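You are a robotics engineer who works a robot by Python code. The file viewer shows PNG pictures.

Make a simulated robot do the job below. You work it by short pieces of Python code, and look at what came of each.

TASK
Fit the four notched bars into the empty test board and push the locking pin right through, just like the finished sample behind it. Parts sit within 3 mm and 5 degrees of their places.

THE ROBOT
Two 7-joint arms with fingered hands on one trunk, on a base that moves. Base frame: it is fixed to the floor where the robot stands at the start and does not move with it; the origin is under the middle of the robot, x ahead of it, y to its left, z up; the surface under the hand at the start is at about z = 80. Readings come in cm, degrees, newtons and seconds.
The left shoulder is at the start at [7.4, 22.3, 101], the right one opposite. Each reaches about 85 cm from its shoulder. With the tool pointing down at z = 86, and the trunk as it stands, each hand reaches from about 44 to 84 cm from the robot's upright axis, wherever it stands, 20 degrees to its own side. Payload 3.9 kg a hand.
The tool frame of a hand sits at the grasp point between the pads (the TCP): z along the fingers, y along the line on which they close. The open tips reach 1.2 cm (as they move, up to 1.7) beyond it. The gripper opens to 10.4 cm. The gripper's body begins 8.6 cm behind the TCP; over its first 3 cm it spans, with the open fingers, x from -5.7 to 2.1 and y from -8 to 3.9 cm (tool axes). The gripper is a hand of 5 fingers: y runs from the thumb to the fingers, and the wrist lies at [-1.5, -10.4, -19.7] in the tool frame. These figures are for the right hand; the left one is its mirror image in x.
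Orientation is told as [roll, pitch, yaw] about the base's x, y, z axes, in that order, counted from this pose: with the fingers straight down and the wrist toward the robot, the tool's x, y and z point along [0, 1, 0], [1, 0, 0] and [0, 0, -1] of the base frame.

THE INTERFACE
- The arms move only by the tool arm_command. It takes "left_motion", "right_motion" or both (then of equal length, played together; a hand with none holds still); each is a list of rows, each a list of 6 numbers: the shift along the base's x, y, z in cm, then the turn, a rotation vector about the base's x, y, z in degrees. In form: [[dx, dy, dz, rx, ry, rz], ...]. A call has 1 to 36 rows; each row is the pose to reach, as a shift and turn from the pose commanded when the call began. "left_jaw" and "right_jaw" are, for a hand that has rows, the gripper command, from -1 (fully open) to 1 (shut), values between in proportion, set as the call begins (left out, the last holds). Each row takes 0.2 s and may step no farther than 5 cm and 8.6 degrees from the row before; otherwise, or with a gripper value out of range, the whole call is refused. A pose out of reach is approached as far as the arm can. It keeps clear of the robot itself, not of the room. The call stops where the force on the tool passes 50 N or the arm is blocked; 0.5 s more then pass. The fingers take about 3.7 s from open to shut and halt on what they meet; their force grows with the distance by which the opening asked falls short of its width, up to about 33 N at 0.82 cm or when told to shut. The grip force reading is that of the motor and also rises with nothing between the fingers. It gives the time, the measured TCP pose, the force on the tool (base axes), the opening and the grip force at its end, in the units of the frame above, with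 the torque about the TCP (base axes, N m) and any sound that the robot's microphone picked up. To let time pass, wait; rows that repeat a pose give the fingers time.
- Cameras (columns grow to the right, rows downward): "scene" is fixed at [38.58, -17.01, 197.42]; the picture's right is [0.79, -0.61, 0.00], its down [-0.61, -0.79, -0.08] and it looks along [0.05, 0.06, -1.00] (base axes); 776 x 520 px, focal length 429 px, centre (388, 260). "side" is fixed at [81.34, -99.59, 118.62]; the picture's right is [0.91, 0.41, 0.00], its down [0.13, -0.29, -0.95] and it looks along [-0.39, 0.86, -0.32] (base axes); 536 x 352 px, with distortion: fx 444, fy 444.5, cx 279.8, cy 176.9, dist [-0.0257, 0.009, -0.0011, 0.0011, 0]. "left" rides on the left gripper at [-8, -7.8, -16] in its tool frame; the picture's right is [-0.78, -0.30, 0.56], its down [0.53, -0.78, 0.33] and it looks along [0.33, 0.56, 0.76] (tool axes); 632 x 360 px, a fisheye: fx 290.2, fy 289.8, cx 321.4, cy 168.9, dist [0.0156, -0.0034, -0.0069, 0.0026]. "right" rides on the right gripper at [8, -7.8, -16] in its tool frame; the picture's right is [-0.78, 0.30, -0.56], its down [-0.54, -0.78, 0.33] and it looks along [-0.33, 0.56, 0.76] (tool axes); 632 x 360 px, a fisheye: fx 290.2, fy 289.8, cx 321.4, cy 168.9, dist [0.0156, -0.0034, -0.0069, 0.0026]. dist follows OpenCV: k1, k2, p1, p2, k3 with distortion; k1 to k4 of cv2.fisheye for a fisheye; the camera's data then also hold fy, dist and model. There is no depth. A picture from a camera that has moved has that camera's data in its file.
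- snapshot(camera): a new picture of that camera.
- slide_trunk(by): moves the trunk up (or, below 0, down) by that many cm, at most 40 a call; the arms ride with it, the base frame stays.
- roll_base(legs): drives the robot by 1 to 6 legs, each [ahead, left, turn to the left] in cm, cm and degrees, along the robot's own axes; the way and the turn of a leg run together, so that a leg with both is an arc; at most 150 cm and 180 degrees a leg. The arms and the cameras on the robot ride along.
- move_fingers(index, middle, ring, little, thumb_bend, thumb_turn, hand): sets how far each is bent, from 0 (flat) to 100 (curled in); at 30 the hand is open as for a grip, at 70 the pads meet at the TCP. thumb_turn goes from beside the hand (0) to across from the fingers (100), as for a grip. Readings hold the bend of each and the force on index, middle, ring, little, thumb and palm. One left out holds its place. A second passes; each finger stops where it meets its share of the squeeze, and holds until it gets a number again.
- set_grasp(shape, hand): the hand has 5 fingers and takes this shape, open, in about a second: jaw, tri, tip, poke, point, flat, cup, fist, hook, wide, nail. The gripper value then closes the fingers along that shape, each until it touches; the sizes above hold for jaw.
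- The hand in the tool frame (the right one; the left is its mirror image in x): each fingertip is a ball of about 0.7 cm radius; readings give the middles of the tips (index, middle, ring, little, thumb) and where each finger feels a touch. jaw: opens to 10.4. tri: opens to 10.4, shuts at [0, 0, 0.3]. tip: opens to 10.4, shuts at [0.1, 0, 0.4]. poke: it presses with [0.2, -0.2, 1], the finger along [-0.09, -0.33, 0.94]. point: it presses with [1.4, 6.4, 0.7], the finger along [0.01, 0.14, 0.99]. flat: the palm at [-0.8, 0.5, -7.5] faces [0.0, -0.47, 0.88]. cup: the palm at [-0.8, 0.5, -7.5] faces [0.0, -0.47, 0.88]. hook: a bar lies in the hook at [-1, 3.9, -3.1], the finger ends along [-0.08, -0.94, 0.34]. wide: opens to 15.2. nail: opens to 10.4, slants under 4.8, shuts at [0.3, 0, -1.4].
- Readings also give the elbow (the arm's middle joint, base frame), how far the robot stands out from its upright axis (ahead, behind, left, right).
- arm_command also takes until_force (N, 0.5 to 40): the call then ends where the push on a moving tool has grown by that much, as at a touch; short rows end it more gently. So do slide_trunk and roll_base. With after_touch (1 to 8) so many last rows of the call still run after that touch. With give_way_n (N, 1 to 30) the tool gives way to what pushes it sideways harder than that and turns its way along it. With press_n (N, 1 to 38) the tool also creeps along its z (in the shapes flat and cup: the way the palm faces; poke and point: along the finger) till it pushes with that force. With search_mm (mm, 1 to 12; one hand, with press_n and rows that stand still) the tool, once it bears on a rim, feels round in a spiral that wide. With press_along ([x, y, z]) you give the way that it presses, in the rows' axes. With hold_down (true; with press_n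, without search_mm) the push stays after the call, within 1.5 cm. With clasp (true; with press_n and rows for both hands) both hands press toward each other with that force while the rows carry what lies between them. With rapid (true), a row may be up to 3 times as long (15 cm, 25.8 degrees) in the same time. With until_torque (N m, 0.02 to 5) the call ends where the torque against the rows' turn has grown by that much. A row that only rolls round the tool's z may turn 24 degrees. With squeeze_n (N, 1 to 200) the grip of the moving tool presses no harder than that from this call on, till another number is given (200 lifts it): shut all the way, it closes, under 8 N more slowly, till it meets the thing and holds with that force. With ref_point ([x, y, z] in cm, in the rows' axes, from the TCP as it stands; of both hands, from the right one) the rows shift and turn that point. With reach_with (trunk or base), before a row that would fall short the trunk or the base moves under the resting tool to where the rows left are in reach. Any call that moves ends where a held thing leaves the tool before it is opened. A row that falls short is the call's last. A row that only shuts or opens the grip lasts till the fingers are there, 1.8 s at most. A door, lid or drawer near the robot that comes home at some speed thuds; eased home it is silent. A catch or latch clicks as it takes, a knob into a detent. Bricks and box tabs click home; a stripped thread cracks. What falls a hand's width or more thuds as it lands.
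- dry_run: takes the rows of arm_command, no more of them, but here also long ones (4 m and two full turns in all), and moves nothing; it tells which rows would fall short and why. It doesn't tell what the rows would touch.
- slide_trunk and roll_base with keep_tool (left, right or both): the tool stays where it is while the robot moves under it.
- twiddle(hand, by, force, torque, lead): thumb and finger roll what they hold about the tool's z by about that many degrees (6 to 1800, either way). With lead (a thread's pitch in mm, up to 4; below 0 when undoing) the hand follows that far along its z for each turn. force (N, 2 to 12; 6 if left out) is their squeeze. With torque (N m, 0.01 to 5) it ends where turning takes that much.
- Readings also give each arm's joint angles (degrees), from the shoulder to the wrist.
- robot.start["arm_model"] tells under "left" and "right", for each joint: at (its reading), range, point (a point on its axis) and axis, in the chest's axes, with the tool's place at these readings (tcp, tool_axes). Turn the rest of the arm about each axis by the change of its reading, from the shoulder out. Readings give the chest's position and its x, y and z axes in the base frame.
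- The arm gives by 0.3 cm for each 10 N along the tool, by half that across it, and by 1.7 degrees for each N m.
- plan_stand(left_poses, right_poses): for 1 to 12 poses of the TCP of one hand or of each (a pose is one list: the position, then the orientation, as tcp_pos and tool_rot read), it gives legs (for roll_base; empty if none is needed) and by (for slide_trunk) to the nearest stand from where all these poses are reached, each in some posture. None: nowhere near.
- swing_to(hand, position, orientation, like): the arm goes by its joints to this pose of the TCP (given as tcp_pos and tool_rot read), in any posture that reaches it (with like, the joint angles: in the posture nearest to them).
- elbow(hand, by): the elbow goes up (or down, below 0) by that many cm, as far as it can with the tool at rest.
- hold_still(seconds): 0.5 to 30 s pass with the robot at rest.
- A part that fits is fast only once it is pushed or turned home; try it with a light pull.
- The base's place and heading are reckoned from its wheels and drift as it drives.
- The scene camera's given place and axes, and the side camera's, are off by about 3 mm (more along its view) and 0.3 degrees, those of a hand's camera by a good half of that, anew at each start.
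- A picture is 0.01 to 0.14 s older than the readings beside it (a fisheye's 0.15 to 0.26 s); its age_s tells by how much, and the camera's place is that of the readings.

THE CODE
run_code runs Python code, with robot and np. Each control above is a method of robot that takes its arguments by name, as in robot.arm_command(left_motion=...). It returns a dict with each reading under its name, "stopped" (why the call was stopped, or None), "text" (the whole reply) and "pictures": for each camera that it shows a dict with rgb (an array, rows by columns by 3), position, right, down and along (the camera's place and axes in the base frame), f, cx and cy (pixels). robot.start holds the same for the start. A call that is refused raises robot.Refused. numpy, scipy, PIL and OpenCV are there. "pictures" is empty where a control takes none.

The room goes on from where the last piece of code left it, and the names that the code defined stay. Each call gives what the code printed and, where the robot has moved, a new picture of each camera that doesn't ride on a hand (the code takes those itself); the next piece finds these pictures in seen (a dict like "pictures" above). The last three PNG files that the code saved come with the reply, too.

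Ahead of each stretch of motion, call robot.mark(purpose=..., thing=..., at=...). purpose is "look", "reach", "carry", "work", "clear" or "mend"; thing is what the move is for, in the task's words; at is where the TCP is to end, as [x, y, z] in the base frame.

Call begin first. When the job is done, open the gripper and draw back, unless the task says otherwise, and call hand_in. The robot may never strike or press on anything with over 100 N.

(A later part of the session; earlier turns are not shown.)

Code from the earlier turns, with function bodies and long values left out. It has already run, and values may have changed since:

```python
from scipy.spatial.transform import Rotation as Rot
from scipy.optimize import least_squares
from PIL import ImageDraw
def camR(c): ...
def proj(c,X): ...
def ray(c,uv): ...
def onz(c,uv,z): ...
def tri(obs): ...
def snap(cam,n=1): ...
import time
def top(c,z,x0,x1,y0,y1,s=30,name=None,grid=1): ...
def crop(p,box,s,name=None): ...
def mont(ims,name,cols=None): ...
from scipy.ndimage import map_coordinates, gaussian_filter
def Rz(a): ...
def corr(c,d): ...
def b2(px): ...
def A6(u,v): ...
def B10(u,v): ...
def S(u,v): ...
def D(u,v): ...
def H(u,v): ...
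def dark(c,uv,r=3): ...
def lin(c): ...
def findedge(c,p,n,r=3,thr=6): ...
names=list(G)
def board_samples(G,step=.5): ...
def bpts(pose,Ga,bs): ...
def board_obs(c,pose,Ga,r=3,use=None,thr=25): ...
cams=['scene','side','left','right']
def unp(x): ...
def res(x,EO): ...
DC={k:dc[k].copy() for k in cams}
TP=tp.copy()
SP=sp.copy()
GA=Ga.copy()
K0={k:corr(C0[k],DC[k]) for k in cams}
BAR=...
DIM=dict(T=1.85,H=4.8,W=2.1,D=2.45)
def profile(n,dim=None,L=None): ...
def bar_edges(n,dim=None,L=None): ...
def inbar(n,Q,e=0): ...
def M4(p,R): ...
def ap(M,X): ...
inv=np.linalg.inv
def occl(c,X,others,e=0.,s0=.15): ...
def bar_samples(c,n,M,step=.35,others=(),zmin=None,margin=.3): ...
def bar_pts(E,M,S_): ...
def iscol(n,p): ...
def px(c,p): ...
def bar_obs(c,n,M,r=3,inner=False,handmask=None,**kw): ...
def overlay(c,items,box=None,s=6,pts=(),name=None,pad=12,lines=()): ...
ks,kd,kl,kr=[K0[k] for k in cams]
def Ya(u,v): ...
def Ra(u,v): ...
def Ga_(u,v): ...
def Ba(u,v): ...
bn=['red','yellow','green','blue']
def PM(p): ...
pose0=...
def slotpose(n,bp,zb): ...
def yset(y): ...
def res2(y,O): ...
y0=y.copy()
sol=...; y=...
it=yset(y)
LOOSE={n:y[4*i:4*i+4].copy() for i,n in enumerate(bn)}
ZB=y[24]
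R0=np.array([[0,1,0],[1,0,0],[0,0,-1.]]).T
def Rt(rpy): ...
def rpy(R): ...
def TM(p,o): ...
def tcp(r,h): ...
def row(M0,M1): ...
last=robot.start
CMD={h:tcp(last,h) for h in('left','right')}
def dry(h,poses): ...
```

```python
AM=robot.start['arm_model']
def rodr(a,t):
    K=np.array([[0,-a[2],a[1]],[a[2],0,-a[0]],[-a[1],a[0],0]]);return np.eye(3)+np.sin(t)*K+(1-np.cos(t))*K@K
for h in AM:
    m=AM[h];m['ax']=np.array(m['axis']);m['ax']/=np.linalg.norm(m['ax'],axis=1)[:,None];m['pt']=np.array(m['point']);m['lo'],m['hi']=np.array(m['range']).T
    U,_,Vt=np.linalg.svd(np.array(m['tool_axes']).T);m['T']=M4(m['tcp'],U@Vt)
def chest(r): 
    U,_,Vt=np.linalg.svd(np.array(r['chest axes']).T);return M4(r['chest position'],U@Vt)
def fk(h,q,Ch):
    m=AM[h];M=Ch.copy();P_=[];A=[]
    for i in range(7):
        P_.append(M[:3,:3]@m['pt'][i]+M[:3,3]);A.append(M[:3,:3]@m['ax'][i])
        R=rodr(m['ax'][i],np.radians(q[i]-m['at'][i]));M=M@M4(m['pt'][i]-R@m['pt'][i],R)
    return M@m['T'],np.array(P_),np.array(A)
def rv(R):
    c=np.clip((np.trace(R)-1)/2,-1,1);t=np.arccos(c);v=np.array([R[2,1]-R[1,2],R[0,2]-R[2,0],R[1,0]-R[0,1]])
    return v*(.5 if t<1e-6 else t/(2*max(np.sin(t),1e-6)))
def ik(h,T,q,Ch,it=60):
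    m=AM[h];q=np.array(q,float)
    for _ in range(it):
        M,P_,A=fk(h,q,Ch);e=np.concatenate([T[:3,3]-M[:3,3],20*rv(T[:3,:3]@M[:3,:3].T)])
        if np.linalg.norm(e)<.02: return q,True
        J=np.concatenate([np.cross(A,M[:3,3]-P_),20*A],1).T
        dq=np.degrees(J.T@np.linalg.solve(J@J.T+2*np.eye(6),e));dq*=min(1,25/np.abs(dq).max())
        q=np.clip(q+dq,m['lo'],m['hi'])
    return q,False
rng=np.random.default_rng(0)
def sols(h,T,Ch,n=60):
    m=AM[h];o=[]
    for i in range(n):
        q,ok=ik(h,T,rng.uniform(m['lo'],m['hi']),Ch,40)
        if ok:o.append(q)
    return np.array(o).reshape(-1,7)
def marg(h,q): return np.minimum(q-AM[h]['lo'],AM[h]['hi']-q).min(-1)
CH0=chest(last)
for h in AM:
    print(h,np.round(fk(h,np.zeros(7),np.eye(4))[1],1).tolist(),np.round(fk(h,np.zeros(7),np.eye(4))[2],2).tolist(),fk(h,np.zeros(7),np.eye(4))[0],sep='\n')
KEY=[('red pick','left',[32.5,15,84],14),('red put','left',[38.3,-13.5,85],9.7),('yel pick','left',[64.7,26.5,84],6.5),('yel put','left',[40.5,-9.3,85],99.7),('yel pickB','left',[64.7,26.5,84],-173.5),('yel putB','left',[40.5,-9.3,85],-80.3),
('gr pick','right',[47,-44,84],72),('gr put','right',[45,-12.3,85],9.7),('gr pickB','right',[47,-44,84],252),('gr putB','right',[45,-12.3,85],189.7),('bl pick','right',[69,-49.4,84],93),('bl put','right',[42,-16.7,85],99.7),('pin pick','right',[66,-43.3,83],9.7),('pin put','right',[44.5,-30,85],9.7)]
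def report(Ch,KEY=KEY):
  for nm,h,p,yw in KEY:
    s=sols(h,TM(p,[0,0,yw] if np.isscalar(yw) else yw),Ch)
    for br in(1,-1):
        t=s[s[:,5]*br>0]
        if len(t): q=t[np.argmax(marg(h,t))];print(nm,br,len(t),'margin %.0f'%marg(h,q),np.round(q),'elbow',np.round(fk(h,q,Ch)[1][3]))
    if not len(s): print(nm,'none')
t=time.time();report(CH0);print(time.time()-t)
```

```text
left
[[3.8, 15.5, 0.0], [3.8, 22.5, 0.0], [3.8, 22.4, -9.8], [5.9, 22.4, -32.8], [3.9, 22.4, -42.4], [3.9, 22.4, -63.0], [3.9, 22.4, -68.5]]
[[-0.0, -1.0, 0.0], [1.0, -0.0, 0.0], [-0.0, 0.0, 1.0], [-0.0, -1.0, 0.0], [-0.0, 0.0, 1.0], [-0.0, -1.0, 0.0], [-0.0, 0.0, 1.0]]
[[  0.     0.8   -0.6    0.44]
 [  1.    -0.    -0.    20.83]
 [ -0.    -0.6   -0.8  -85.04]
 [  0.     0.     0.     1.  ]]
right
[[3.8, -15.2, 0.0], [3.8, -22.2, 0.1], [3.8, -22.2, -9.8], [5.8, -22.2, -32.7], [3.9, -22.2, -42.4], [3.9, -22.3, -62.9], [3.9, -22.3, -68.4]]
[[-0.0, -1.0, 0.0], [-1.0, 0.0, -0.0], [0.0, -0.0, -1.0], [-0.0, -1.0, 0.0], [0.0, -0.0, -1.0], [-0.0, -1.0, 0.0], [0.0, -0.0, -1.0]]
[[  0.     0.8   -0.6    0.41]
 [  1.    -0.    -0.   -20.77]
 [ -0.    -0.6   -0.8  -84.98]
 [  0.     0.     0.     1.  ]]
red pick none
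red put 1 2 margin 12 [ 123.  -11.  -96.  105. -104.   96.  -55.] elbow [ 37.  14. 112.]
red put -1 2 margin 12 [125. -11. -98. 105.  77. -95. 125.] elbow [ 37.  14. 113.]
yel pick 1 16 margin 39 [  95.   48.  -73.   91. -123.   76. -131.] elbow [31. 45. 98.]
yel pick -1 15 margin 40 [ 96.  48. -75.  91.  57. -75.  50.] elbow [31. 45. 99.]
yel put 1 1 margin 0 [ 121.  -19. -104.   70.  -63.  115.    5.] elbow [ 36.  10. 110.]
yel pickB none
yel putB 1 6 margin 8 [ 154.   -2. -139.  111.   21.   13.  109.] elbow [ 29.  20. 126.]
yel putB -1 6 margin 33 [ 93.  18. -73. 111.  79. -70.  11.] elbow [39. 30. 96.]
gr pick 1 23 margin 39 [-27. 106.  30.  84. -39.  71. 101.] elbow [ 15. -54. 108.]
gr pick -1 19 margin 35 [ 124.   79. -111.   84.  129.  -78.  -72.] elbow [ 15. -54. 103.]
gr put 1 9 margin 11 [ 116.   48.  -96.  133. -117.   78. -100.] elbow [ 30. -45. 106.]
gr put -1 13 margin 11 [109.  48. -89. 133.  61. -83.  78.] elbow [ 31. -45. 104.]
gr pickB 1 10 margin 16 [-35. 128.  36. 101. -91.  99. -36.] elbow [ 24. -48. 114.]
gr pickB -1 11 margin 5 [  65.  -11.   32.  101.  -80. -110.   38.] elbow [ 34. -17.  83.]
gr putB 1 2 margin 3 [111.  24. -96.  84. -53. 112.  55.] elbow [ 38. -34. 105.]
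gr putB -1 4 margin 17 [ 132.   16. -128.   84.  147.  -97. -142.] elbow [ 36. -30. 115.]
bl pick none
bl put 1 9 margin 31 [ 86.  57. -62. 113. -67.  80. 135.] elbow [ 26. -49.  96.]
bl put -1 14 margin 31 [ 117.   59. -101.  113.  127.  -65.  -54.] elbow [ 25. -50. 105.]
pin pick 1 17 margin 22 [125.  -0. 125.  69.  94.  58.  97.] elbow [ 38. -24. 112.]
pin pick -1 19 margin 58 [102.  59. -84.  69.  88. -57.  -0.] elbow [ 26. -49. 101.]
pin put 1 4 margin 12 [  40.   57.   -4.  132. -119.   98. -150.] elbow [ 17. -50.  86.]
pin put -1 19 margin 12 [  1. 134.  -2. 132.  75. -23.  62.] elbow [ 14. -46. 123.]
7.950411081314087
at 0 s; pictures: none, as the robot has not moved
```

```python
LP=[[32.5,15,84,0,0,14],[32.5,15,91,0,0,14],[38.3,-13.5,85,0,0,9.7],[64.7,26.5,84,0,0,6.5],[40.5,-9.3,85,0,0,99.7],[40.5,-9.3,92,0,0,99.7]]
RP=[[47,-44,84,0,0,72],[45,-12.3,85,0,0,9.7],[69,-49.4,84,0,0,93],[69,-49.4,92,0,0,93],[42,-16.7,85,0,0,99.7],[66,-43.3,83,0,0,9.7],[44.5,-30,85,0,0,9.7]]
print(robot.plan_stand(left_poses=LP)['text']);print(robot.plan_stand(right_poses=RP)['text']);print(robot.plan_stand(left_poses=LP,right_poses=RP)['text'])
KL=[('red pick','left',[32.5,15,84],14),('red up','left',[32.5,15,91],14),('red put','left',[38.3,-13.5,85],9.7),('yel pick','left',[64.7,26.5,84],6.5),('yel put','left',[40.5,-9.3,85],99.7),('yel up','left',[40.5,-9.3,91],99.7)]
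for x_,z_,pit in[(3.66,122,13),(0,122,0),(0,115,5)]:
    print(x_,z_,pit);report(M4([x_,-.2,z_],Rot.from_euler('y',pit,degrees=True).as_matrix()),KL)
print(onz(ks,(495,445),80.4),onz(ks,(232,202),80.4),onz(ks,(642,280),80.4),onz(ks,(353,320),25),onz(ks,(545,488),30),onz(ks,(545,488),0))
```

```text
legs: [[0.0, -22.5, 0.0]]
by: 10.0
legs: [[22.5, -30.0, 0.0]]
by: 20.0
legs: [[15.0, -30.0, 0.0], [0.0, 0.0, 15.0]]
by: 20.0
3.66 122 13
red pick 1 3 margin 2 [  92.   34. -131.  142. -161.   98.  -44.] elbow [ 35.  39. 115.]
red pick -1 19 margin 2 [  20.   38.  -56.  142.  -10. -104.   74.] elbow [12. 41. 95.]
red up none
red put 1 11 margin 12 [  85.  -11. -107.   98. -141.  100.  -57.] elbow [ 37.  14. 111.]
red put -1 13 margin 11 [  89.  -12. -110.   98.   43.  -97.  126.] elbow [ 38.  14. 113.]
yel pick 1 5 margin 31 [  91.   44. -104.   82. -133.   47. -112.] elbow [ 32.  43. 116.]
yel pick -1 15 margin 62 [ 79.  44. -84.  82.  42. -53.  59.] elbow [ 30.  44. 111.]
yel put none
yel up 1 5 margin 3 [  99.  -20. -106.   67.  -83.  112.    7.] elbow [ 37.   9. 119.]
0 122 0
red pick 1 3 margin 7 [ -17.   -1.  -20.  137.  156.   87. -155.] elbow [-4. 21. 90.]
red pick -1 18 margin 7 [ 47.  45. -93. 137.  10. -99. 103.] elbow [ 22.  44. 105.]
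red up none
red put 1 7 margin 14 [  65.   -8. -100.   92. -150.  100.  -69.] elbow [ 33.  16. 108.]
red put -1 8 margin 14 [  71.   -9. -106.   92.   38.  -96.  117.] elbow [ 34.  15. 111.]
yel pick 1 5 margin 1 [ 90. -22. 128.  71. 119.  31. 109.] elbow [ 35.  11. 121.]
yel pick -1 24 margin 60 [ 60.  37. -72.  71.  41. -54.  48.] elbow [ 28.  41. 109.]
yel put 1 1 margin 1 [  73.  -22. -104.   51. -100.  112.   -4.] elbow [ 32.   8. 113.]
yel up 1 3 margin 1 [  82.  -21. -104.   58.  -91.  114.   -1.] elbow [ 33.   9. 118.]
0 115 5
red pick none
red up none
red put 1 3 margin 9 [ 102.  -14. -114.   98. -118.   85.  -52.] elbow [ 35.  13. 118.]
red put -1 4 margin 11 [  81.   -8.  -97.   98.   42. -104.  114.] elbow [ 35.  16. 107.]
yel pick 1 10 margin 9 [  51.   27.  -31.   77. -155.   75. -153.] elbow [27. 36. 96.]
yel pick -1 16 margin 56 [ 75.  41. -78.  77.  48. -59.  50.] elbow [ 28.  42. 106.]
yel put 1 5 margin 2 [  91.  -21. -106.   59.  -86.  113.   -1.] elbow [ 34.   9. 112.]
yel up 1 3 margin 0 [ 100.  -20. -105.   62.  -78.  115.   -0.] elbow [ 34.   9. 117.]
[ 37.17 -66.78  80.4 ] [20.53 28.78 80.4 ] [ 96.64 -57.32  80.4 ] [ 21.96 -17.63  25.  ] [  41.56 -112.03   30.  ] [  42.07 -129.02    0.  ]
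at 0 s; pictures: scene, side
```

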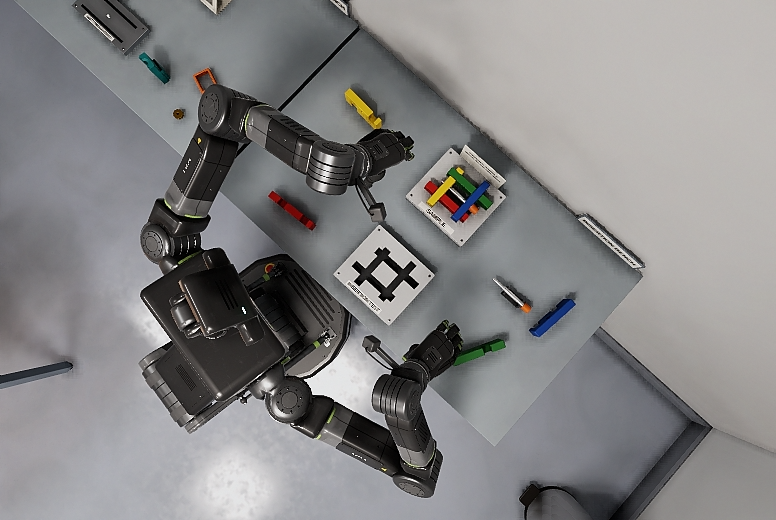

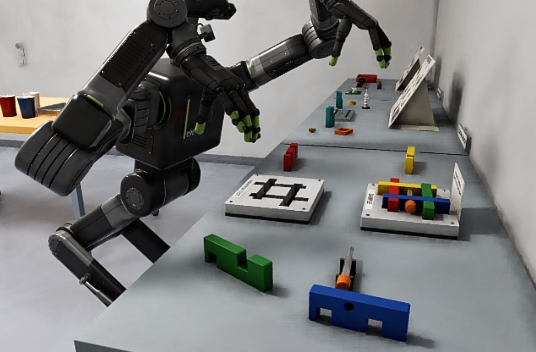

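```python
def RA(ax,a):
    a=np.radians(np.asarray(a,float));c,s=np.cos(a),np.sin(a);R=np.zeros(a.shape+(3,3));i,j={0:(1,2),1:(2,0),2:(0,1)}[ax]
    R[...,ax,ax]=1;R[...,i,i]=c;R[...,j,j]=c;R[...,i,j]=-s;R[...,j,i]=s;return R
Z0={h:fk(h,np.zeros(7),np.eye(4)) for h in AM}
MY=np.diag([1,-1,1.]);e_=np.array([2.05,0,-32.8]);f_=np.array([-1.98,0,-30.2])
q4s=np.linspace(7.4,175,400);d4=np.linalg.norm(e_+RA(1,-q4s)@f_,axis=1)
Q3=np.arange(-147,148,3.);RQ3=RA(2,Q3)
def aik(h,T,Ch,br):
    T=inv(Ch)@T;Dm=T@inv(Z0[h][0]);W=ap(Dm,Z0[h][1][5])-Z0[h][1][1];Rw=Dm[:3,:3]
    if h=='right':W=MY@W;Rw=MY@Rw@MY
    d=np.linalg.norm(W)
    if d>d4[0]: return np.zeros((0,7)),np.zeros((0,3))
    q4=np.interp(-d,-d4,q4s);w=RQ3@(e_+RA(1,-q4)@f_);r=np.hypot(w[:,1],w[:,2]);ok=abs(W[1])<r;w=w[ok];r=r[ok];q3=Q3[ok]
    ph=np.arctan2(w[:,2],w[:,1]);a=np.arccos(W[1]/r);wrap=lambda x:(x+180)%360-180
    q2=wrap(np.degrees(np.concatenate([-a-ph,a-ph])));q3=np.tile(q3,2);w=np.tile(w,(2,1))
    w2=(RA(0,q2)@w[...,None])[...,0];q1=wrap(np.degrees(np.arctan2(W[2],W[0])-np.arctan2(w2[:,2],w2[:,0])))
    R3=RA(1,-q1)@RA(0,q2)@RA(2,q3);B=np.swapaxes(R3@RA(1,-q4),1,2)@Rw
    q6=br*np.degrees(np.arccos(np.clip(B[:,2,2],-1,1)));s=-br
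    q5=np.degrees(np.arctan2(s*B[:,1,2],s*B[:,0,2]));q7=np.degrees(np.arctan2(s*B[:,2,1],-s*B[:,2,0]))
    el=R3@e_
    if h=='right': el=el@MY
    return np.stack([q1,q2,q3,q4+0*q1,q5,q6,q7],1),ap(Ch,el+Z0[h][1][1])
def best(h,T,Ch,br):
    q,el=aik(h,T,Ch,br)
    k=(el[:,2]>96)&(q[:,0]>30)&(q[:,2]<0) if len(q) else []
    if not np.any(k): return -99,None,None
    q=q[k];m=marg(h,q);i=np.argmax(m);return m[i],q[i],el[k][i]
def chs(x,y,hd,dz,pit=13,cx=3.66): return M4([x,y,0],Rz(hd))@M4([cx,-.24,101.84+dz],RA(1,pit))
KR=[('gr pick','right',[47,-44,84],72),('gr up','right',[47,-44,92],72),('gr put','right',[45,-12.3,85],9.7),('gr up','right',[45,-12.3,92],9.7),('bl pick','right',[69,-49.4,84],93),('bl put','right',[42,-16.7,85],99.7),('bl up','right',[42,-16.7,92],99.7),('pin pick','right',[66,-43.3,83],9.7),('pin pre','right',[44.5,-30,85],9.7),('pin put','right',[42.5,-19,85],9.7)]
out=[]
TL=[TM(p,[0,0,yw]) for _,_,p,yw in KL];TR=[TM(p,[0,0,yw]) for _,_,p,yw in KR]
t=time.time()
for dz in(0,10,20):
  for x_ in range(-16,17,4):
    for y_ in range(-45,6,5):
      for hd in(-20,-10,0,10,20,30):
        Ch=chs(x_,y_,hd,dz);out.append([x_,y_,hd,dz]+[best('left',T,Ch,1)[0] for T in TL]+[best('right',T,Ch,-1)[0] for T in TR])
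out=np.array(out);print(time.time()-t)
for nm,sl in[('L',slice(4,10)),('R',slice(10,20)),('both',slice(4,20))]:
    print(nm)
    for dz in(0,10,20):
        o=out[out[:,3]==dz];print(np.round(o[np.argsort(-o[:,sl].min(1))[:5]]).astype(int))
```

```text
10.150272369384766
L
[[ -8 -25   0   0  10  13  15  11  18  15  51  45  24  23 -99  38  37  51  31  35]
 [  4 -25  30   0   9  12  15  10  12  13   8  12  11  14  31   9  12  24 -16  -3]
 [-16 -20 -20   0  10  13  17  10  12   9  14 -99  -2  -3 -99 -99 -99 -99  28  13]
 [ -4 -25  10   0   9  12  15   9  21  18  33  36  34  35 -99  42  45  54  14  23]
 [  0 -25  20   0   8  12  16   9  17  17  19  22  23  27  29  24  27  39  -1   9]]
[[-16 -20 -20  10  11  10  18  13  17  14 -99  15  -2  -1 -99 -99 -99 -99  27  13]
 [ -8 -25   0  10  11   9  16  14  20  18  53  51  23  24 -99  37  38  50  31  35]
 [  4 -25  30  10  11   9  16  12  11  12  10   8  12  10  39  10   8  26 -14  -2]
 [ -4 -25  10  10  10   8  16  11  21  21  35  33  34  34 -99  43  41  60  15  24]
 [  0 -25  20  10  10   8  16  11  17  18  20  19  24  23  35  25  24  41   0  10]]
[[ -8 -25 -20  20   9   9   9  17  21  18  38  41  -3  -2 -99   2   5 -99  27  11]
 [-16   5 -20  20  14   8  31  42   8  10 -99 -99  34  36 -99 -99 -99 -99  50  45]
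 [ -8 -25 -10  20   7  10  15  18  21  19  55  57  10  11 -99  20  22 -99  40  23]
 [ 12 -30  30  20  15   8   7  18  19  19   3  -6  21  17  35  12   6  18  -5  11]
 [  0 -30   0  20  10   9   7  18  21  20  39  33  15  15 -99  32  33  53  28  26]]
R
[[ -8 -45  30   0   6   3  39 -99  21  20  27  30  29  28  31  50  49  48  29  35]
 [ -4 -40  20   0  19  16  19 -99  21  18  24  27  23  22  34  44  43  48  24  31]
 [ -8 -40  30   0  19  14  37 -99  18  17  26  29  35  34  30  50  53  49  21  33]
 [ -4 -45  30   0   7   4  30 -99  21  21  18  22  27  26  39  50  49  45  23  33]
 [  0 -35  10   0  17  20   3 -99  18  18  22  25  17  17  33  39  38  49  19  26]]
[[ -8 -45  30  10   9   7  39 -99  23  22  28  27  29  29  28  49  50  54  30  35]
 [ -4 -40  20  10  26  21  20 -99  21  21  25  24  23  23  36  43  44  54  25  30]
 [ -8 -40  30  10  26  21  37 -99  19  19  27  25  36  35  27  51  50  56  22  33]
 [ -4 -45  30  10  12   8  30 -99  24  23  20  18  27  27  44  50  50  49  24  33]
 [ -4 -35  20  10  30  28  20 -99  21  21  25  23  30  30  33  46  45  52  17  32]]
[[ -4 -45  30  20  18  14  21 -99  25  24  27  21  26  27  41  47  49  56  31  32]
 [ -4 -40  30  20  33  28  20 -99  22  22  26  20  33  33  41  50  45  53  23  32]
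 [  0 -40  20  20  35  27  10 -99  22  21  25  18  20  21  47  42  43  52  26  27]
 [  0 -35  20  20  27  25  12 -99  22  21  24  17  27  27  45  45  39  50  19  30]
 [  0 -35  10  20  18  20   7 -99  21  21  31  25  17  17  22  37  38  59  27  26]]
both
[[  0 -30  10   0   9  12   4   9  21  18  23  26  25  26  30  40  43  48  12  26]
 [  0 -25  20   0   8  12  16   9  17  17  19  22  23  27  29  24  27  39  -1   9]
 [  4 -30  20   0   9  12   5   9  24  20   8  12  28  30  36  23  26  29  -2  13]
 [  0 -25  10   0   2   6   8  -2  21  19  24  28  32  33  26  33  36  47   7  17]
 [  4 -30  10   0   4   8  -3   2  21  18  14  18  23  24  35  32  35  38   6  21]]
[[  0 -30  10  10  11   9   5  15  21  21  24  22  25  25  35  40  39  50  13  26]
 [  0 -25  10  10   4   2   9   8  22  22  26  24  31  32  27  34  33  49   8  18]
 [  0 -25  20  10  10   8  16  11  17  18  20  19  24  23  35  25  24  41   0  10]
 [  4 -30  20  10  11   9   6  15  24  24  10   8  29  28  42  24  23  31  -1  14]
 [  4 -30  10  10   6   4  -2   9  21  21  16  14  22  22  41  33  32  40   7  22]]
[[  4 -30  10  20   6   8   7  17  21  21  24  17  23  22  44  40  34  47  15  28]
 [  0 -20  20  20   5   7  22   8  12  11  32  25  23  18  18  28  22  50   6  12]
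 [  8 -30  20  20   6   8   7  17  21  23  11   3  25  24  50  25  19  31   4  18]
 [  4 -25  20  20   8   6  17  12  18  18  21  14  27  21  43  25  19  39   3  14]
 [  4 -35  10  20  18  16   3  10  21  21  23  16  16  16  47  38  38  49  21  23]]
at 0 s; pictures: none, as the robot has not moved
```

```python
def virt(st,M): return M4([.16,.07,0],Rz(-.1))@inv(M4([st[0],st[1],st[3]],Rz(st[2])))@M
seqL=[TM([32.5,15,93],[0,0,14]),TM([32.5,15,84],[0,0,14]),TM([32.5,15,90],[0,0,14]),TM([38.3,-13.5,90],[0,0,9.7]),TM([38.3,-13.5,85],[0,0,9.7]),TM([38.3,-13.5,92],[0,0,9.7]),
TM([64.7,26.5,92],[0,0,6.5]),TM([64.7,26.5,84],[0,0,6.5]),TM([64.7,26.5,92],[0,0,6.5]),TM([40.5,-9.3,92],[0,0,99.7]),TM([40.5,-9.3,85],[0,0,99.7])]
for st in[(0,-30,13,0),(-1,-29,14,0),(-2,-29,13,10),(-1,-30,15,10)]:
    print(st,[int(best('left',T,chs(*st),1)[0]) for T in TL],[int(best('right',T,chs(*st),-1)[0]) for T in TR]);r=dry('left',[virt(st,M) for M in seqL])
print({k:v for k,v in r.items() if k!='text'})
```

```text
(0, -30, 13, 0) [10, 13, 6, 13, 21, 19] [20, 23, 27, 28, 31, 36, 39, 44, 9, 23]
left hand would fall short: row 7, 8, 9 (row 7: joint 7 at its end (1 is at the shoulder); short by 6.0 cm and 0.0 degrees; another posture of the arm reaches the last pose; with reach_with the robot looks for a place from which the rows are in reach)
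left fingertips at the last pose, as now bent (base frame): [[45.0, 16.9, 84.8], [43.3, 17.1, 84.7], [41.6, 17.3, 85.1], [40.1, 17.1, 87.0], [43.7, 5.2, 84.9]]
(-1, -29, 14, 0) [11, 14, 10, 13, 21, 20] [22, 25, 30, 31, 29, 36, 39, 46, 9, 21]
left hand would fall short: row 7, 8, 9 (row 7: joint 7 at its end (1 is at the shoulder); short by 6.1 cm and 0.0 degrees; another posture of the arm reaches the last pose; with reach_with the robot looks for a place from which the rows are in reach)
left fingertips at the last pose, as now bent (base frame): [[46.0, 14.9, 84.8], [44.3, 15.1, 84.7], [42.7, 15.3, 85.1], [41.1, 15.2, 87.0], [44.5, 3.3, 84.9]]
(-2, -29, 13, 10) [13, 11, 12, -99, 21, 21] [26, 24, 29, 30, 25, 40, 39, 51, 12, 24]
left hand would fall short: row 7, 8, 9 (row 7: joint 7 at its end (1 is at the shoulder); short by 5.4 cm and 0.0 degrees; another posture of the arm reaches the last pose; with reach_with the robot looks for a place from which the rows are in reach)
left fingertips at the last pose, as now bent (base frame): [[46.7, 15.4, 74.8], [45.0, 15.6, 74.7], [43.4, 15.8, 75.1], [41.8, 15.6, 77.0], [45.4, 3.8, 74.9]]
(-1, -30, 15, 10) [14, 12, 11, -99, 21, 21] [22, 20, 29, 30, 36, 37, 36, 47, 10, 23]
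left hand would fall short: row 7, 8, 9 (row 7: joint 7 at its end (1 is at the shoulder); short by 6.0 cm and 0.0 degrees; another posture of the arm reaches the last pose; with reach_with the robot looks for a place from which the rows are in reach)
left fingertips at the last pose, as now bent (base frame): [[46.5, 15.0, 74.8], [44.9, 15.3, 74.7], [43.2, 15.5, 75.1], [41.6, 15.4, 77.0], [44.8, 3.4, 74.9]]
{'stopped': None, 'left hand would fall short': 'row 7, 8, 9 (row 7: joint 7 at its end (1 is at the shoulder); short by 6.0 cm and 0.0 degrees; another posture of the arm reaches the last pose; with reach_with the robot looks for a place from which the rows are in reach)', 'left fingertips at the last pose, as now bent (base frame)': [[46.5, 15.0, 74.8], [44.9, 15.3, 74.7], [43.2, 15.5, 75.1], [41.6, 15.4, 77.0], [44.8, 3.4, 74.9]], 'pictures': {}}
at 0 s; pictures: scene, side
```

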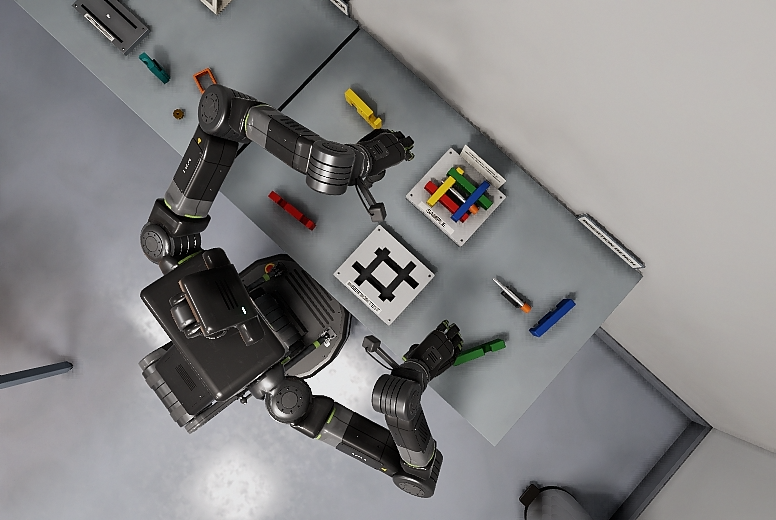

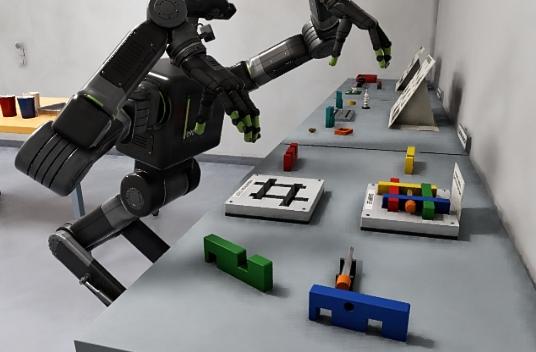

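```python
def dq(h,poses):
    r=robot.dry_run(**{h+'_motion':[[float(v) for v in row(CMD[h],M)] for M in poses]}); return r['text'].split('\n')[0][:150]
for st in[(0,-27,13,0),(0,-25,15,0),(-2,-25,12,0),(-4,-23,12,0),(0,-28,10,0),(0,-30,7,0),(-4,-25,5,0),(-6,-22,0,0),(-6,-22,8,0),(0,-28,10,10),(0,-30,10,10),(-2,-25,10,10),(0,-30,12,15),(0,-30,12,20)]:
    print(st,[int(best('left',T,chs(*st),1)[0]) for T in TL],[int(best('right',T,chs(*st),-1)[0]) for T in TR]);print('   ',dq('left',[virt(st,M) for M in seqL]))
st=(0,-29,12,0)
for T in TL: print(best('left',T,chs(*st),1),best('left',T,chs(*st),-1))
```

```text
(0, -27, 13, 0) [6, 9, 8, 3, 21, 18] [21, 24, 32, 33, 28, 32, 35, 44, 6, 18]
    left hand would fall short: row 7, 8, 9 (row 7: joint 7 at its end (1 is at the shoulder); short by 3.5 cm and 1.0 degrees; another posture of the arm
(0, -25, 15, 0) [5, 8, 11, 1, 21, 19] [21, 24, 27, 30, 28, 28, 31, 42, 2, 13]
    left hand would fall short: row 7, 8, 9 (row 7: joint 7 at its end (1 is at the shoulder); short by 2.7 cm and 0.0 degrees; another posture of the arm
(-2, -25, 12, 0) [6, 9, 13, 3, 21, 19] [27, 30, 33, 34, 14, 35, 38, 50, 8, 18]
    left hand would fall short: row 7, 8, 9 (row 7: joint 7 at its end (1 is at the shoulder); short by 3.2 cm and 0.0 degrees; another posture of the arm
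(-4, -23, 12, 0) [7, 10, 18, 5, 18, 18] [32, 36, 32, 34, -99, 37, 40, 54, 10, 18]
    left hand would fall short: row 7, 8, 9 (row 7: joint 7 at its end (1 is at the shoulder); short by 3.2 cm and 0.0 degrees; another posture of the arm
(0, -28, 10, 0) [6, 9, 5, 3, 21, 19] [23, 26, 28, 29, 28, 37, 39, 47, 9, 22]
    left hand would fall short: row 7, 8, 9 (row 7: joint 7 at its end (1 is at the shoulder); short by 3.7 cm and 1.0 degrees; another posture of the arm
(0, -30, 7, 0) [7, 11, 1, 6, 20, 17] [24, 28, 22, 22, 28, 42, 42, 50, 14, 28]
    left hand would fall short: row 4, 7, 8, 9 (row 4: joint 4 at its end (1 is at the shoulder); short by 14.7 cm and 2.0 degrees; another posture of the
(-4, -25, 5, 0) [5, 9, 11, 1, 19, 18] [36, 40, 29, 29, -99, 47, 46, 54, 18, 27]
    left hand would fall short: row 7, 8, 9 (row 7: joint 7 at its end (1 is at the shoulder); short by 3.0 cm and 0.0 degrees; another posture of the arm
(-6, -22, 0, 0) [2, 6, 13, -2, 18, 16] [47, 44, 29, 28, -99, 43, 43, 57, 24, 31]
    left hand would fall short: row 7, 8, 9 (row 7: joint 7 at its end (1 is at the shoulder); short by 1.3 cm and 0.0 degrees; another posture of the arm
(-6, -22, 8, 0) [7, 10, 20, 4, 19, 18] [40, 44, 37, 37, -99, 45, 47, 55, 17, 24]
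    left hand would fall short: row 7, 8, 9 (row 7: joint 7 at its end (1 is at the shoulder); short by 3.0 cm and 0.0 degrees; another posture of the arm
(0, -28, 10, 10) [7, 5, 6, 11, 21, 21] [24, 22, 27, 27, 32, 37, 36, 49, 10, 23]
    left hand would fall short: row 4, 5, 6, 7, 8, 9 (row 4: joint 4 at its end (1 is at the shoulder); short by 21.9 cm and 3.0 degrees; another posture 
(0, -30, 10, 10) [10, 8, 5, 14, 21, 21] [23, 22, 25, 25, 34, 40, 39, 49, 12, 26]
    left hand would fall short: row 4, 7, 8, 9 (row 4: joint 4 at its end (1 is at the shoulder); short by 18.2 cm and 3.0 degrees; another posture of the
(-2, -25, 10, 10) [7, 5, 12, 9, 21, 21] [30, 28, 32, 33, -99, 38, 37, 54, 11, 21]
    left hand would fall short: row 7, 8, 9 (row 7: joint 7 at its end (1 is at the shoulder); short by 1.7 cm and 0.0 degrees; another posture of the arm
(0, -30, 12, 15) [15, 10, 10, 18, 21, 21] [25, 21, 27, 26, 33, 41, 37, 50, 14, 27]
    left hand would fall short: row 7, 8, 9 (row 7: joint 7 at its end (1 is at the shoulder); short by 4.7 cm and 0.0 degrees; another posture of the arm
(0, -30, 12, 20) [10, 13, 12, -99, 21, 21] [30, 23, 27, 26, 22, 45, 39, 55, 18, 30]
    left hand would fall short: row 7, 8, 9 (row 7: joint 7 at its end (1 is at the shoulder); short by 4.8 cm and 1.0 degrees; another posture of the arm
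(np.float64(8.695637964992471), array([ 158.43,   98.64, -135.  ,  135.3 , -112.52,   74.53, -137.23]), array([-4.98, 26.02, 97.29])) (np.float64(8.695637964992471), array([ 158.43,   98.64, -135.  ,  135.3 ,   67.48,  -74.53,   42.77]), array([-4.98, 26.02, 97.29]))
(np.float64(11.820914861075181), array([ 156.79,   93.17, -120.  ,  132.18, -100.56,   81.78, -138.23]), array([ -3.47,  26.55, 100.35])) (np.float64(11.820914861075181), array([ 156.79,   93.17, -120.  ,  132.18,   79.44,  -81.78,   41.77]), array([ -3.47,  26.55, 100.35]))
(np.float64(6.488881877820148), array([ 162.06,   12.32, -138.  ,  137.51, -108.83,   44.45,  -58.16]), array([ 18.94,   3.52, 127.94])) (np.float64(6.488881877820148), array([ 162.06,   12.32, -138.  ,  137.51,   71.17,  -44.45,  121.84]), array([ 18.94,   3.52, 127.94]))
(np.float64(7.790900830503176), array([ 119.68,   32.86, -138.  ,   36.83,  -40.69,   44.15,  164.21]), array([ 26.06,  16.26, 107.65])) (np.float64(34.829645347964494), array([ 112.41,   36.96, -111.  ,   36.83,  112.44,  -50.47,   -9.58]), array([ 25.32,  17.68, 104.74]))
(np.float64(21.0), array([ 141.55,    7.84, -126.  ,  106.69,  -64.94,   92.17,  -14.07]), array([ 27.75,   2.5 , 120.44])) (np.float64(11.335987111325181), array([ 149.28,    1.25, -135.  ,  106.69,  122.63,  -82.6 ,  160.66]), array([ 25.95,  -1.53, 123.71]))
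(np.float64(19.729852162000668), array([ 150.27,    7.91, -126.  ,  104.34,  -58.36,   95.1 ,  -21.  ]), array([ 24.56,   1.86, 124.2 ])) (np.float64(14.836874179804312), array([ 152.78,    5.99, -129.  ,  104.34,  123.9 ,  -92.25,  157.16]), array([ 23.87,   0.66, 125.19]))
at 0 s; pictures: scene, side
```

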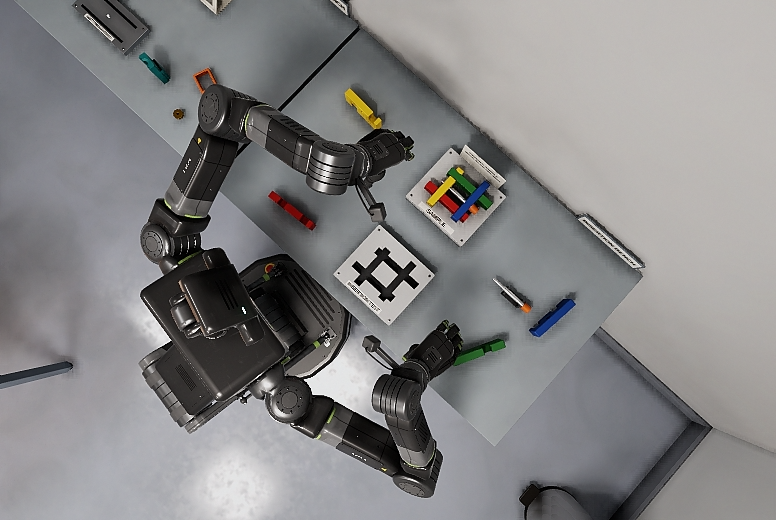

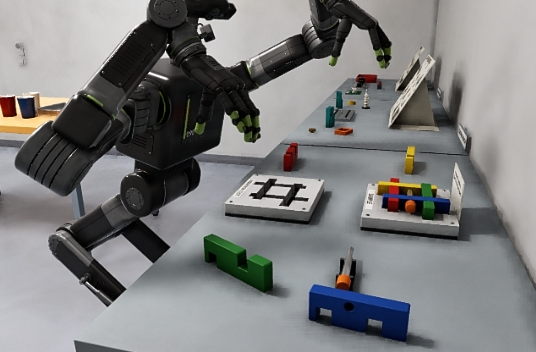

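```python
out=[]
for dz in(0,8):
  for x_ in range(-8,7,2):
    for y_ in range(-38,-19,2):
      for hd in(5,10,15,20,25,30):
        Ch=chs(x_,y_,hd,dz);out.append([x_,y_,hd,dz]+[best('left',T,Ch,b)[0] for T,b in zip(TL,[1,1,1,-1,-1,-1])]+[best('right',T,Ch,-1)[0] for T in TR])
out=np.array(out)
for dz in(0,8):
    o=out[out[:,3]==dz];print(np.round(o[np.argsort(-o[:,4:17].min(1))[:10]]).astype(int))
st=(-2,-30,16,0)
for T,b,h in[(TL[4],-1,'left'),(TL[3],-1,'left'),(TL[0],1,'left'),(TL[2],1,'left'),(TR[0],-1,'right'),(TR[2],-1,'right'),(TR[4],-1,'right')]:
    q,el=aik(h,T,chs(*st),b);k=(marg(h,q)>0)&(q[:,2]<0)&(q[:,0]>0);print(h,T[:3,3]);print(np.round(np.c_[q[k],el[k]])[::3].astype(int))
print(dq('left',[virt(st,M) for M in seqL[:6]]))
```

```text
[[  2 -26  25   0  10  13  15  23  11  15  12  16  19  22  32  17  21  31  -8   4]
 [  0 -26  20   0  10  13  15  24  13  17  18  22  25  28  30  25  28  39  -1  11]
 [ -2 -26  15   0  10  13  15  24  14  18  25  28  32  34  25  34  37  48   7  18]
 [ -2 -28  10   0   9  12   9  31  12  15  27  31  29  30  14  41  44  52  13  25]
 [  2 -28  20   0   9  12  10  31  14  16  13  17  27  30  34  24  27  34  -2  12]
 [  0 -28  15   0   9  12  10  31  12  16  20  23  33  33  30  32  35  43   6  18]
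 [ -2 -22  20   0   9  12  22  24  11  13  25  28  21  24  23  25  28  45   0   8]
 [  0 -22  25   0   9  12  22  23   9  10  19  23  14  18  27  17  20  36  -7   1]
 [  2 -30  20   0  12  15   8  20  15  17  12  16  30  31  35  27  30  34   1  15]
 [  0 -30  15   0  12  15   8  21  12  17  19  22  30  30  32  35  38  43   8  22]]
[[ -2 -26  15   8  10   9  15  22   9  12  26  25  32  32  27  34  34  49   7  18]
 [  2 -28  20   8  10   9  10  30   8  12  14  13  27  26  39  24  24  35  -1  12]
 [  2 -30  20   8  12  12   9  18   8  12  13  12  31  30  39  27  26  35   1  15]
 [  0 -26  20   8  10   9  15  22   8  12  19  18  25  25  35  25  25  40   0  11]
 [ -2 -24  15   8   8   7  17  31   8  12  27  26  29  29  22  32  32  49   5  15]
 [ -2 -22  20   8  10   9  22  22   7   9  26  25  21  21  28  25  25  46   0   8]
 [  0 -24  20   8   8   7  17  31   7  10  20  19  22  22  33  23  23  40  -2   8]
 [  4 -28  25   8  10   9  10  29   7  10   8   7  20  20  40  16  16  27  -8   6]
 [  2 -26  25   8  11  10  15  21   6  10  13  12  19  18  37  17  17  32  -7   5]
 [  0 -28  15   8  10   9  10  30   6  12  20  20  32  32  35  32  32  44   6  18]]
left [40.5 -9.3 85. ]
[[ 154  -11 -144   99  132  -74  148   22   -8  125]
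 [ 147   -3 -135   99  122  -83  155   23   -3  123]
 [ 140    3 -126   99  114  -92  160   25    1  120]
 [ 132    8 -117   99  107 -101  163   26    4  116]
 [ 125   11 -108   99  100 -110  165   27    6  112]]
left [64.7 26.5 84. ]
[]
left [32.5 15.  84. ]
[[ 160   83 -144  129 -110   61 -132   -6   26  104]
 [ 151   84 -135  129 -111   63 -133   -6   26  104]
 [ 143   85 -126  129 -111   64 -133   -6   26  103]
 [ 134   85 -117  129 -111   65 -133   -6   26  103]
 [ 126   85 -108  129 -111   66 -134   -6   26  102]
 [ 117   86  -99  129 -112   66 -134   -6   26  102]
 [ 109   86  -90  129 -112   67 -134   -6   26  101]
 [ 100   86  -81  129 -112   68 -135   -6   26  101]
 [  91   85  -72  129 -112   68 -135   -6   26  101]
 [  83   85  -63  129 -112   69 -135   -6   26  100]
 [  74   85  -54  129 -112   70 -136   -6   26  100]
 [  66   84  -45  129 -113   71 -136   -5   26   99]
 [  58   83  -36  129 -113   72 -137   -5   26   98]
 [  50   81  -27  129 -114   74 -138   -5   26   97]
 [  43   78  -18  129 -115   78 -139   -5   26   95]
 [  37   72   -9  129 -117   84 -142   -4   25   92]
 [   0  139   -9  129 -113   18 -107    0   17  124]]
left [ 38.3 -13.5  85. ]
[[ 166    2 -144  131 -108   31  -59   15   -2  129]
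 [ 157   13 -135  131 -108   45  -66   17    5  126]
 [ 148   20 -126  131 -109   57  -71   19    9  122]
 [ 138   25 -117  131 -111   67  -75   20   12  118]
 [ 129   29 -108  131 -113   76  -79   21   14  114]
 [ 120   31  -99  131 -116   83  -83   22   16  109]
 [ 111   31  -90  131 -119   91  -87   22   16  105]
 [ 102   31  -81  131 -122   98  -91   23   16  101]
 [  93   29  -72  131 -126  105  -96   23   15   97]
 [  84   25  -63  131 -132  113 -102   23   13   92]]
right [ 47. -44.  84.]
[[ 156   76 -144  121  112  -48  -23   27  -78  107]
 [ 148   78 -135  121  110  -50  -21   27  -78  106]
 [ 141   79 -126  121  108  -52  -21   27  -78  105]
 [ 133   80 -117  121  107  -54  -20   27  -78  104]
 [ 124   81 -108  121  106  -56  -19   27  -78  103]
 [ 116   81  -99  121  105  -57  -19   27  -78  102]
 [ 108   81  -90  121  104  -58  -18   27  -78  102]
 [ 100   81  -81  121  103  -60  -18   27  -78  101]
 [  91   81  -72  121  102  -61  -18   27  -78  100]
 [  83   80  -63  121  102  -63  -17   27  -78   99]
 [  75   79  -54  121  100  -64  -17   27  -78   98]
 [  67   78  -45  121   99  -67  -17   27  -78   97]
 [  60   76  -36  121   98  -69  -16   27  -78   96]
 [  53   73  -27  121   96  -73  -16   28  -77   94]
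 [  47   68  -18  121   93  -79  -15   28  -76   91]
 [  43   60   -9  121   89  -87  -15   29  -74   88]]
right [ 45.  -12.3  85. ]
[[ 162  -18 -144  105  108  -32  106   25  -34  127]
 [ 153   -8 -135  105   95  -45  110   30  -38  125]
 [ 145   -1 -126  105   86  -57  110   35  -40  122]
 [ 136    4 -117  105   79  -68  109   38  -42  118]
 [ 127    8 -108  105   73  -78  106   41  -44  114]
 [ 118   10  -99  105   67  -87  103   43  -44  109]
 [ 110   11  -90  105   60  -96   99   44  -45  105]
 [ 101   10  -81  105   53 -104   93   44  -44  100]
 [  92    8  -72  105   44 -111   87   43  -43   95]]
right [ 69.  -49.4  84. ]
[[ 120   40 -135   39  162  -80  -93   41  -62  107]
 [ 118   42 -126   39  155  -81  -90   41  -62  106]
 [ 115   43 -117   39  147  -83  -88   41  -63  105]
 [ 112   44 -108   39  140  -84  -86   41  -63  104]
 [ 109   44  -99   39  133  -86  -84   41  -63  103]
 [ 106   44  -90   39  126  -88  -82   41  -63  102]
 [ 103   44  -81   39  120  -90  -81   41  -63  101]
 [  99   44  -72   39  113  -92  -80   41  -63  100]
 [  97   43  -63   39  106  -95  -79   41  -63   99]
 [  94   42  -54   39   99  -97  -78   41  -62   98]
 [  91   40  -45   39   92 -100  -78   42  -62   97]
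 [  89   38  -36   39   84 -103  -78   42  -61   96]
 [  87   36  -27   39   76 -105  -79   42  -60   95]
 [  86   33  -18   39   68 -108  -80   42  -59   95]
 [  85   30   -9   39   59 -111  -81   42  -57   94]]
every row is in reach
at 0 s; pictures: scene, side
```

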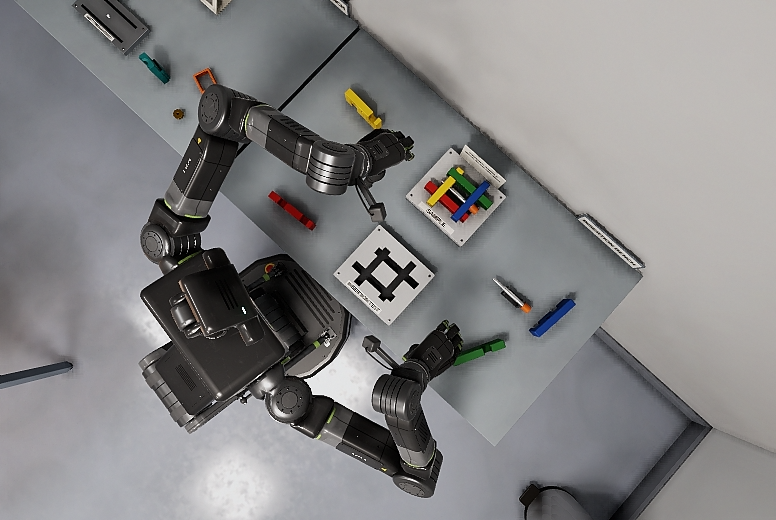

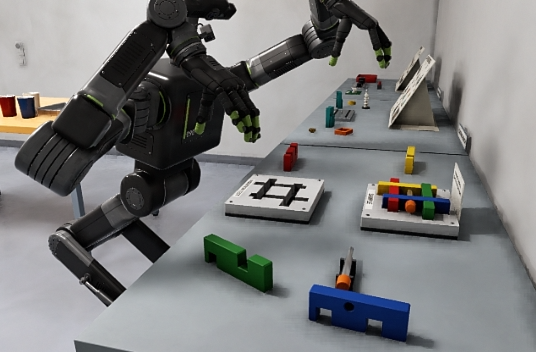

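```python
st=(-1,-26.5,12,0)
print([int(best('left',T,chs(*st),b)[0]) for T,b in zip(TL,[1,1,1,-1,-1,-1])]); a=dq('left',[virt(st,M) for M in seqL[:6]]);print(a)
def show(r,h=None):
    for l in r['text'].split('\n'):
        if h and l.startswith(('right' if h=='left' else 'left')): continue
        if l.startswith(('stands','trunk travel','chest axes')): continue
        print(l)
if a.startswith('every'):
    robot.mark(purpose='reach',thing='red notched bar',at=[32.6,15.0,84.2])
    last=robot.roll_base(legs=[[-4.0,-26.3,12.0]]);print(last['text']); print(last['pictures'].keys())
```

```text
[6, 9, 10, 37, 12, 15]
every row is in reach
clock: 2.4
left_tcp_pos: [51.46, -12.24, 110.82]
left_tool_rot: [0.2, 0.1, 11.9]
left_wrist_force: [-0.2, -0.3, 0.3]
left_ft_torque: [-0.04, 0.0, 0.0]
left_grip_width: 10.34
left_grip_force: 0.0
left_shape: jaw
left_bend: [30.0, 30.0, 30.0, 30.0, 30.0, 97.0]
left_finger forces: [0.0, 0.0, 0.0, 0.0, 0.0, 0.1]
left_fingertips: [[-0.59, 5.77, 0.27], [1.1, 5.81, 0.34], [2.89, 6.0, -0.03], [4.24, 5.72, -1.98], [0.05, -5.89, 0.19]]
left_joint angles: [128.9, 15.9, -70.3, 81.9, -103.2, 104.7, -117.6]
left_elbow: [28.06, 10.43, 115.36]
right_tcp_pos: [44.03, -48.59, 100.47]
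right_tool_rot: [0.2, 0.1, 11.8]
right_wrist_force: [-0.3, -0.5, -0.2]
right_ft_torque: [-0.01, -0.01, 0.01]
right_grip_width: 10.37
right_grip_force: 0.0
right_shape: jaw
right_bend: [30.0, 30.0, 30.0, 30.0, 30.0, 97.0]
right_finger forces: [0.0, 0.1, 0.1, 0.0, 0.0, 0.1]
right_fingertips: [[0.56, 5.74, 0.33], [-1.09, 5.91, 0.34], [-2.73, 5.88, -0.05], [-4.31, 5.7, -1.88], [0.01, -5.89, 0.19]]
right_joint angles: [85.6, 67.9, -21.5, 129.1, -94.2, 113.6, -131.0]
right_elbow: [29.5, -73.18, 98.9]
trunk travel left (down, up): [-14.0, 25.1]
robot x, y, heading: [-1.51, -25.91, 11.9]
stands out: [62.0, 43.5, 36.6, 60.5]
chest position: [2.4, -25.37, 101.96]
chest axes: [[0.9536, 0.2007, -0.2243], [-0.2055, 0.9787, 0.0022], [0.22, 0.044, 0.9745]]
dict_keys([])
at 2 s; pictures: scene, side
```

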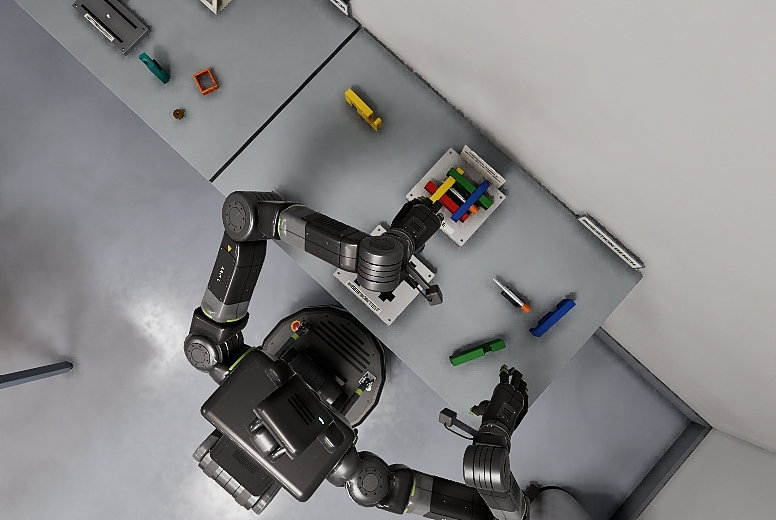

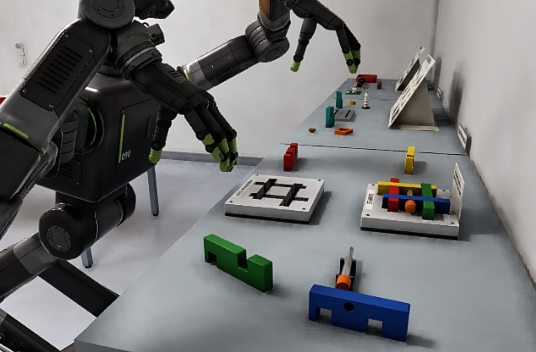

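```python
C1={k:snap(k,3) for k in('left','right')}
print(seen['scene']['position'],seen['side']['position'])
def boardlines(pose): return bpts(np.array(pose),GA,board_samples(dict(zip(names,GA)),.15))[0]
for k,f in zip(C1,'ab'):
    c=corr(C1[k],DC[k]);print(C1[k]['position'])
    overlay(c,[(n,PM(LOOSE[n])) for n in bn]+[(n,PM(slotpose(n,SP,ZB))) for n in bn],box=(0,0,632,360),s=2.4,lines=[boardlines(TP)],name=f+'.png')
```

```text
[ 38.58 -17.01 197.42] [ 81.34 -99.59 118.62]
[ 45.55 -21.6  126.75]
[ 34.7  -42.47 116.6 ]
at 2 s; pictures: a.png, b.png
```

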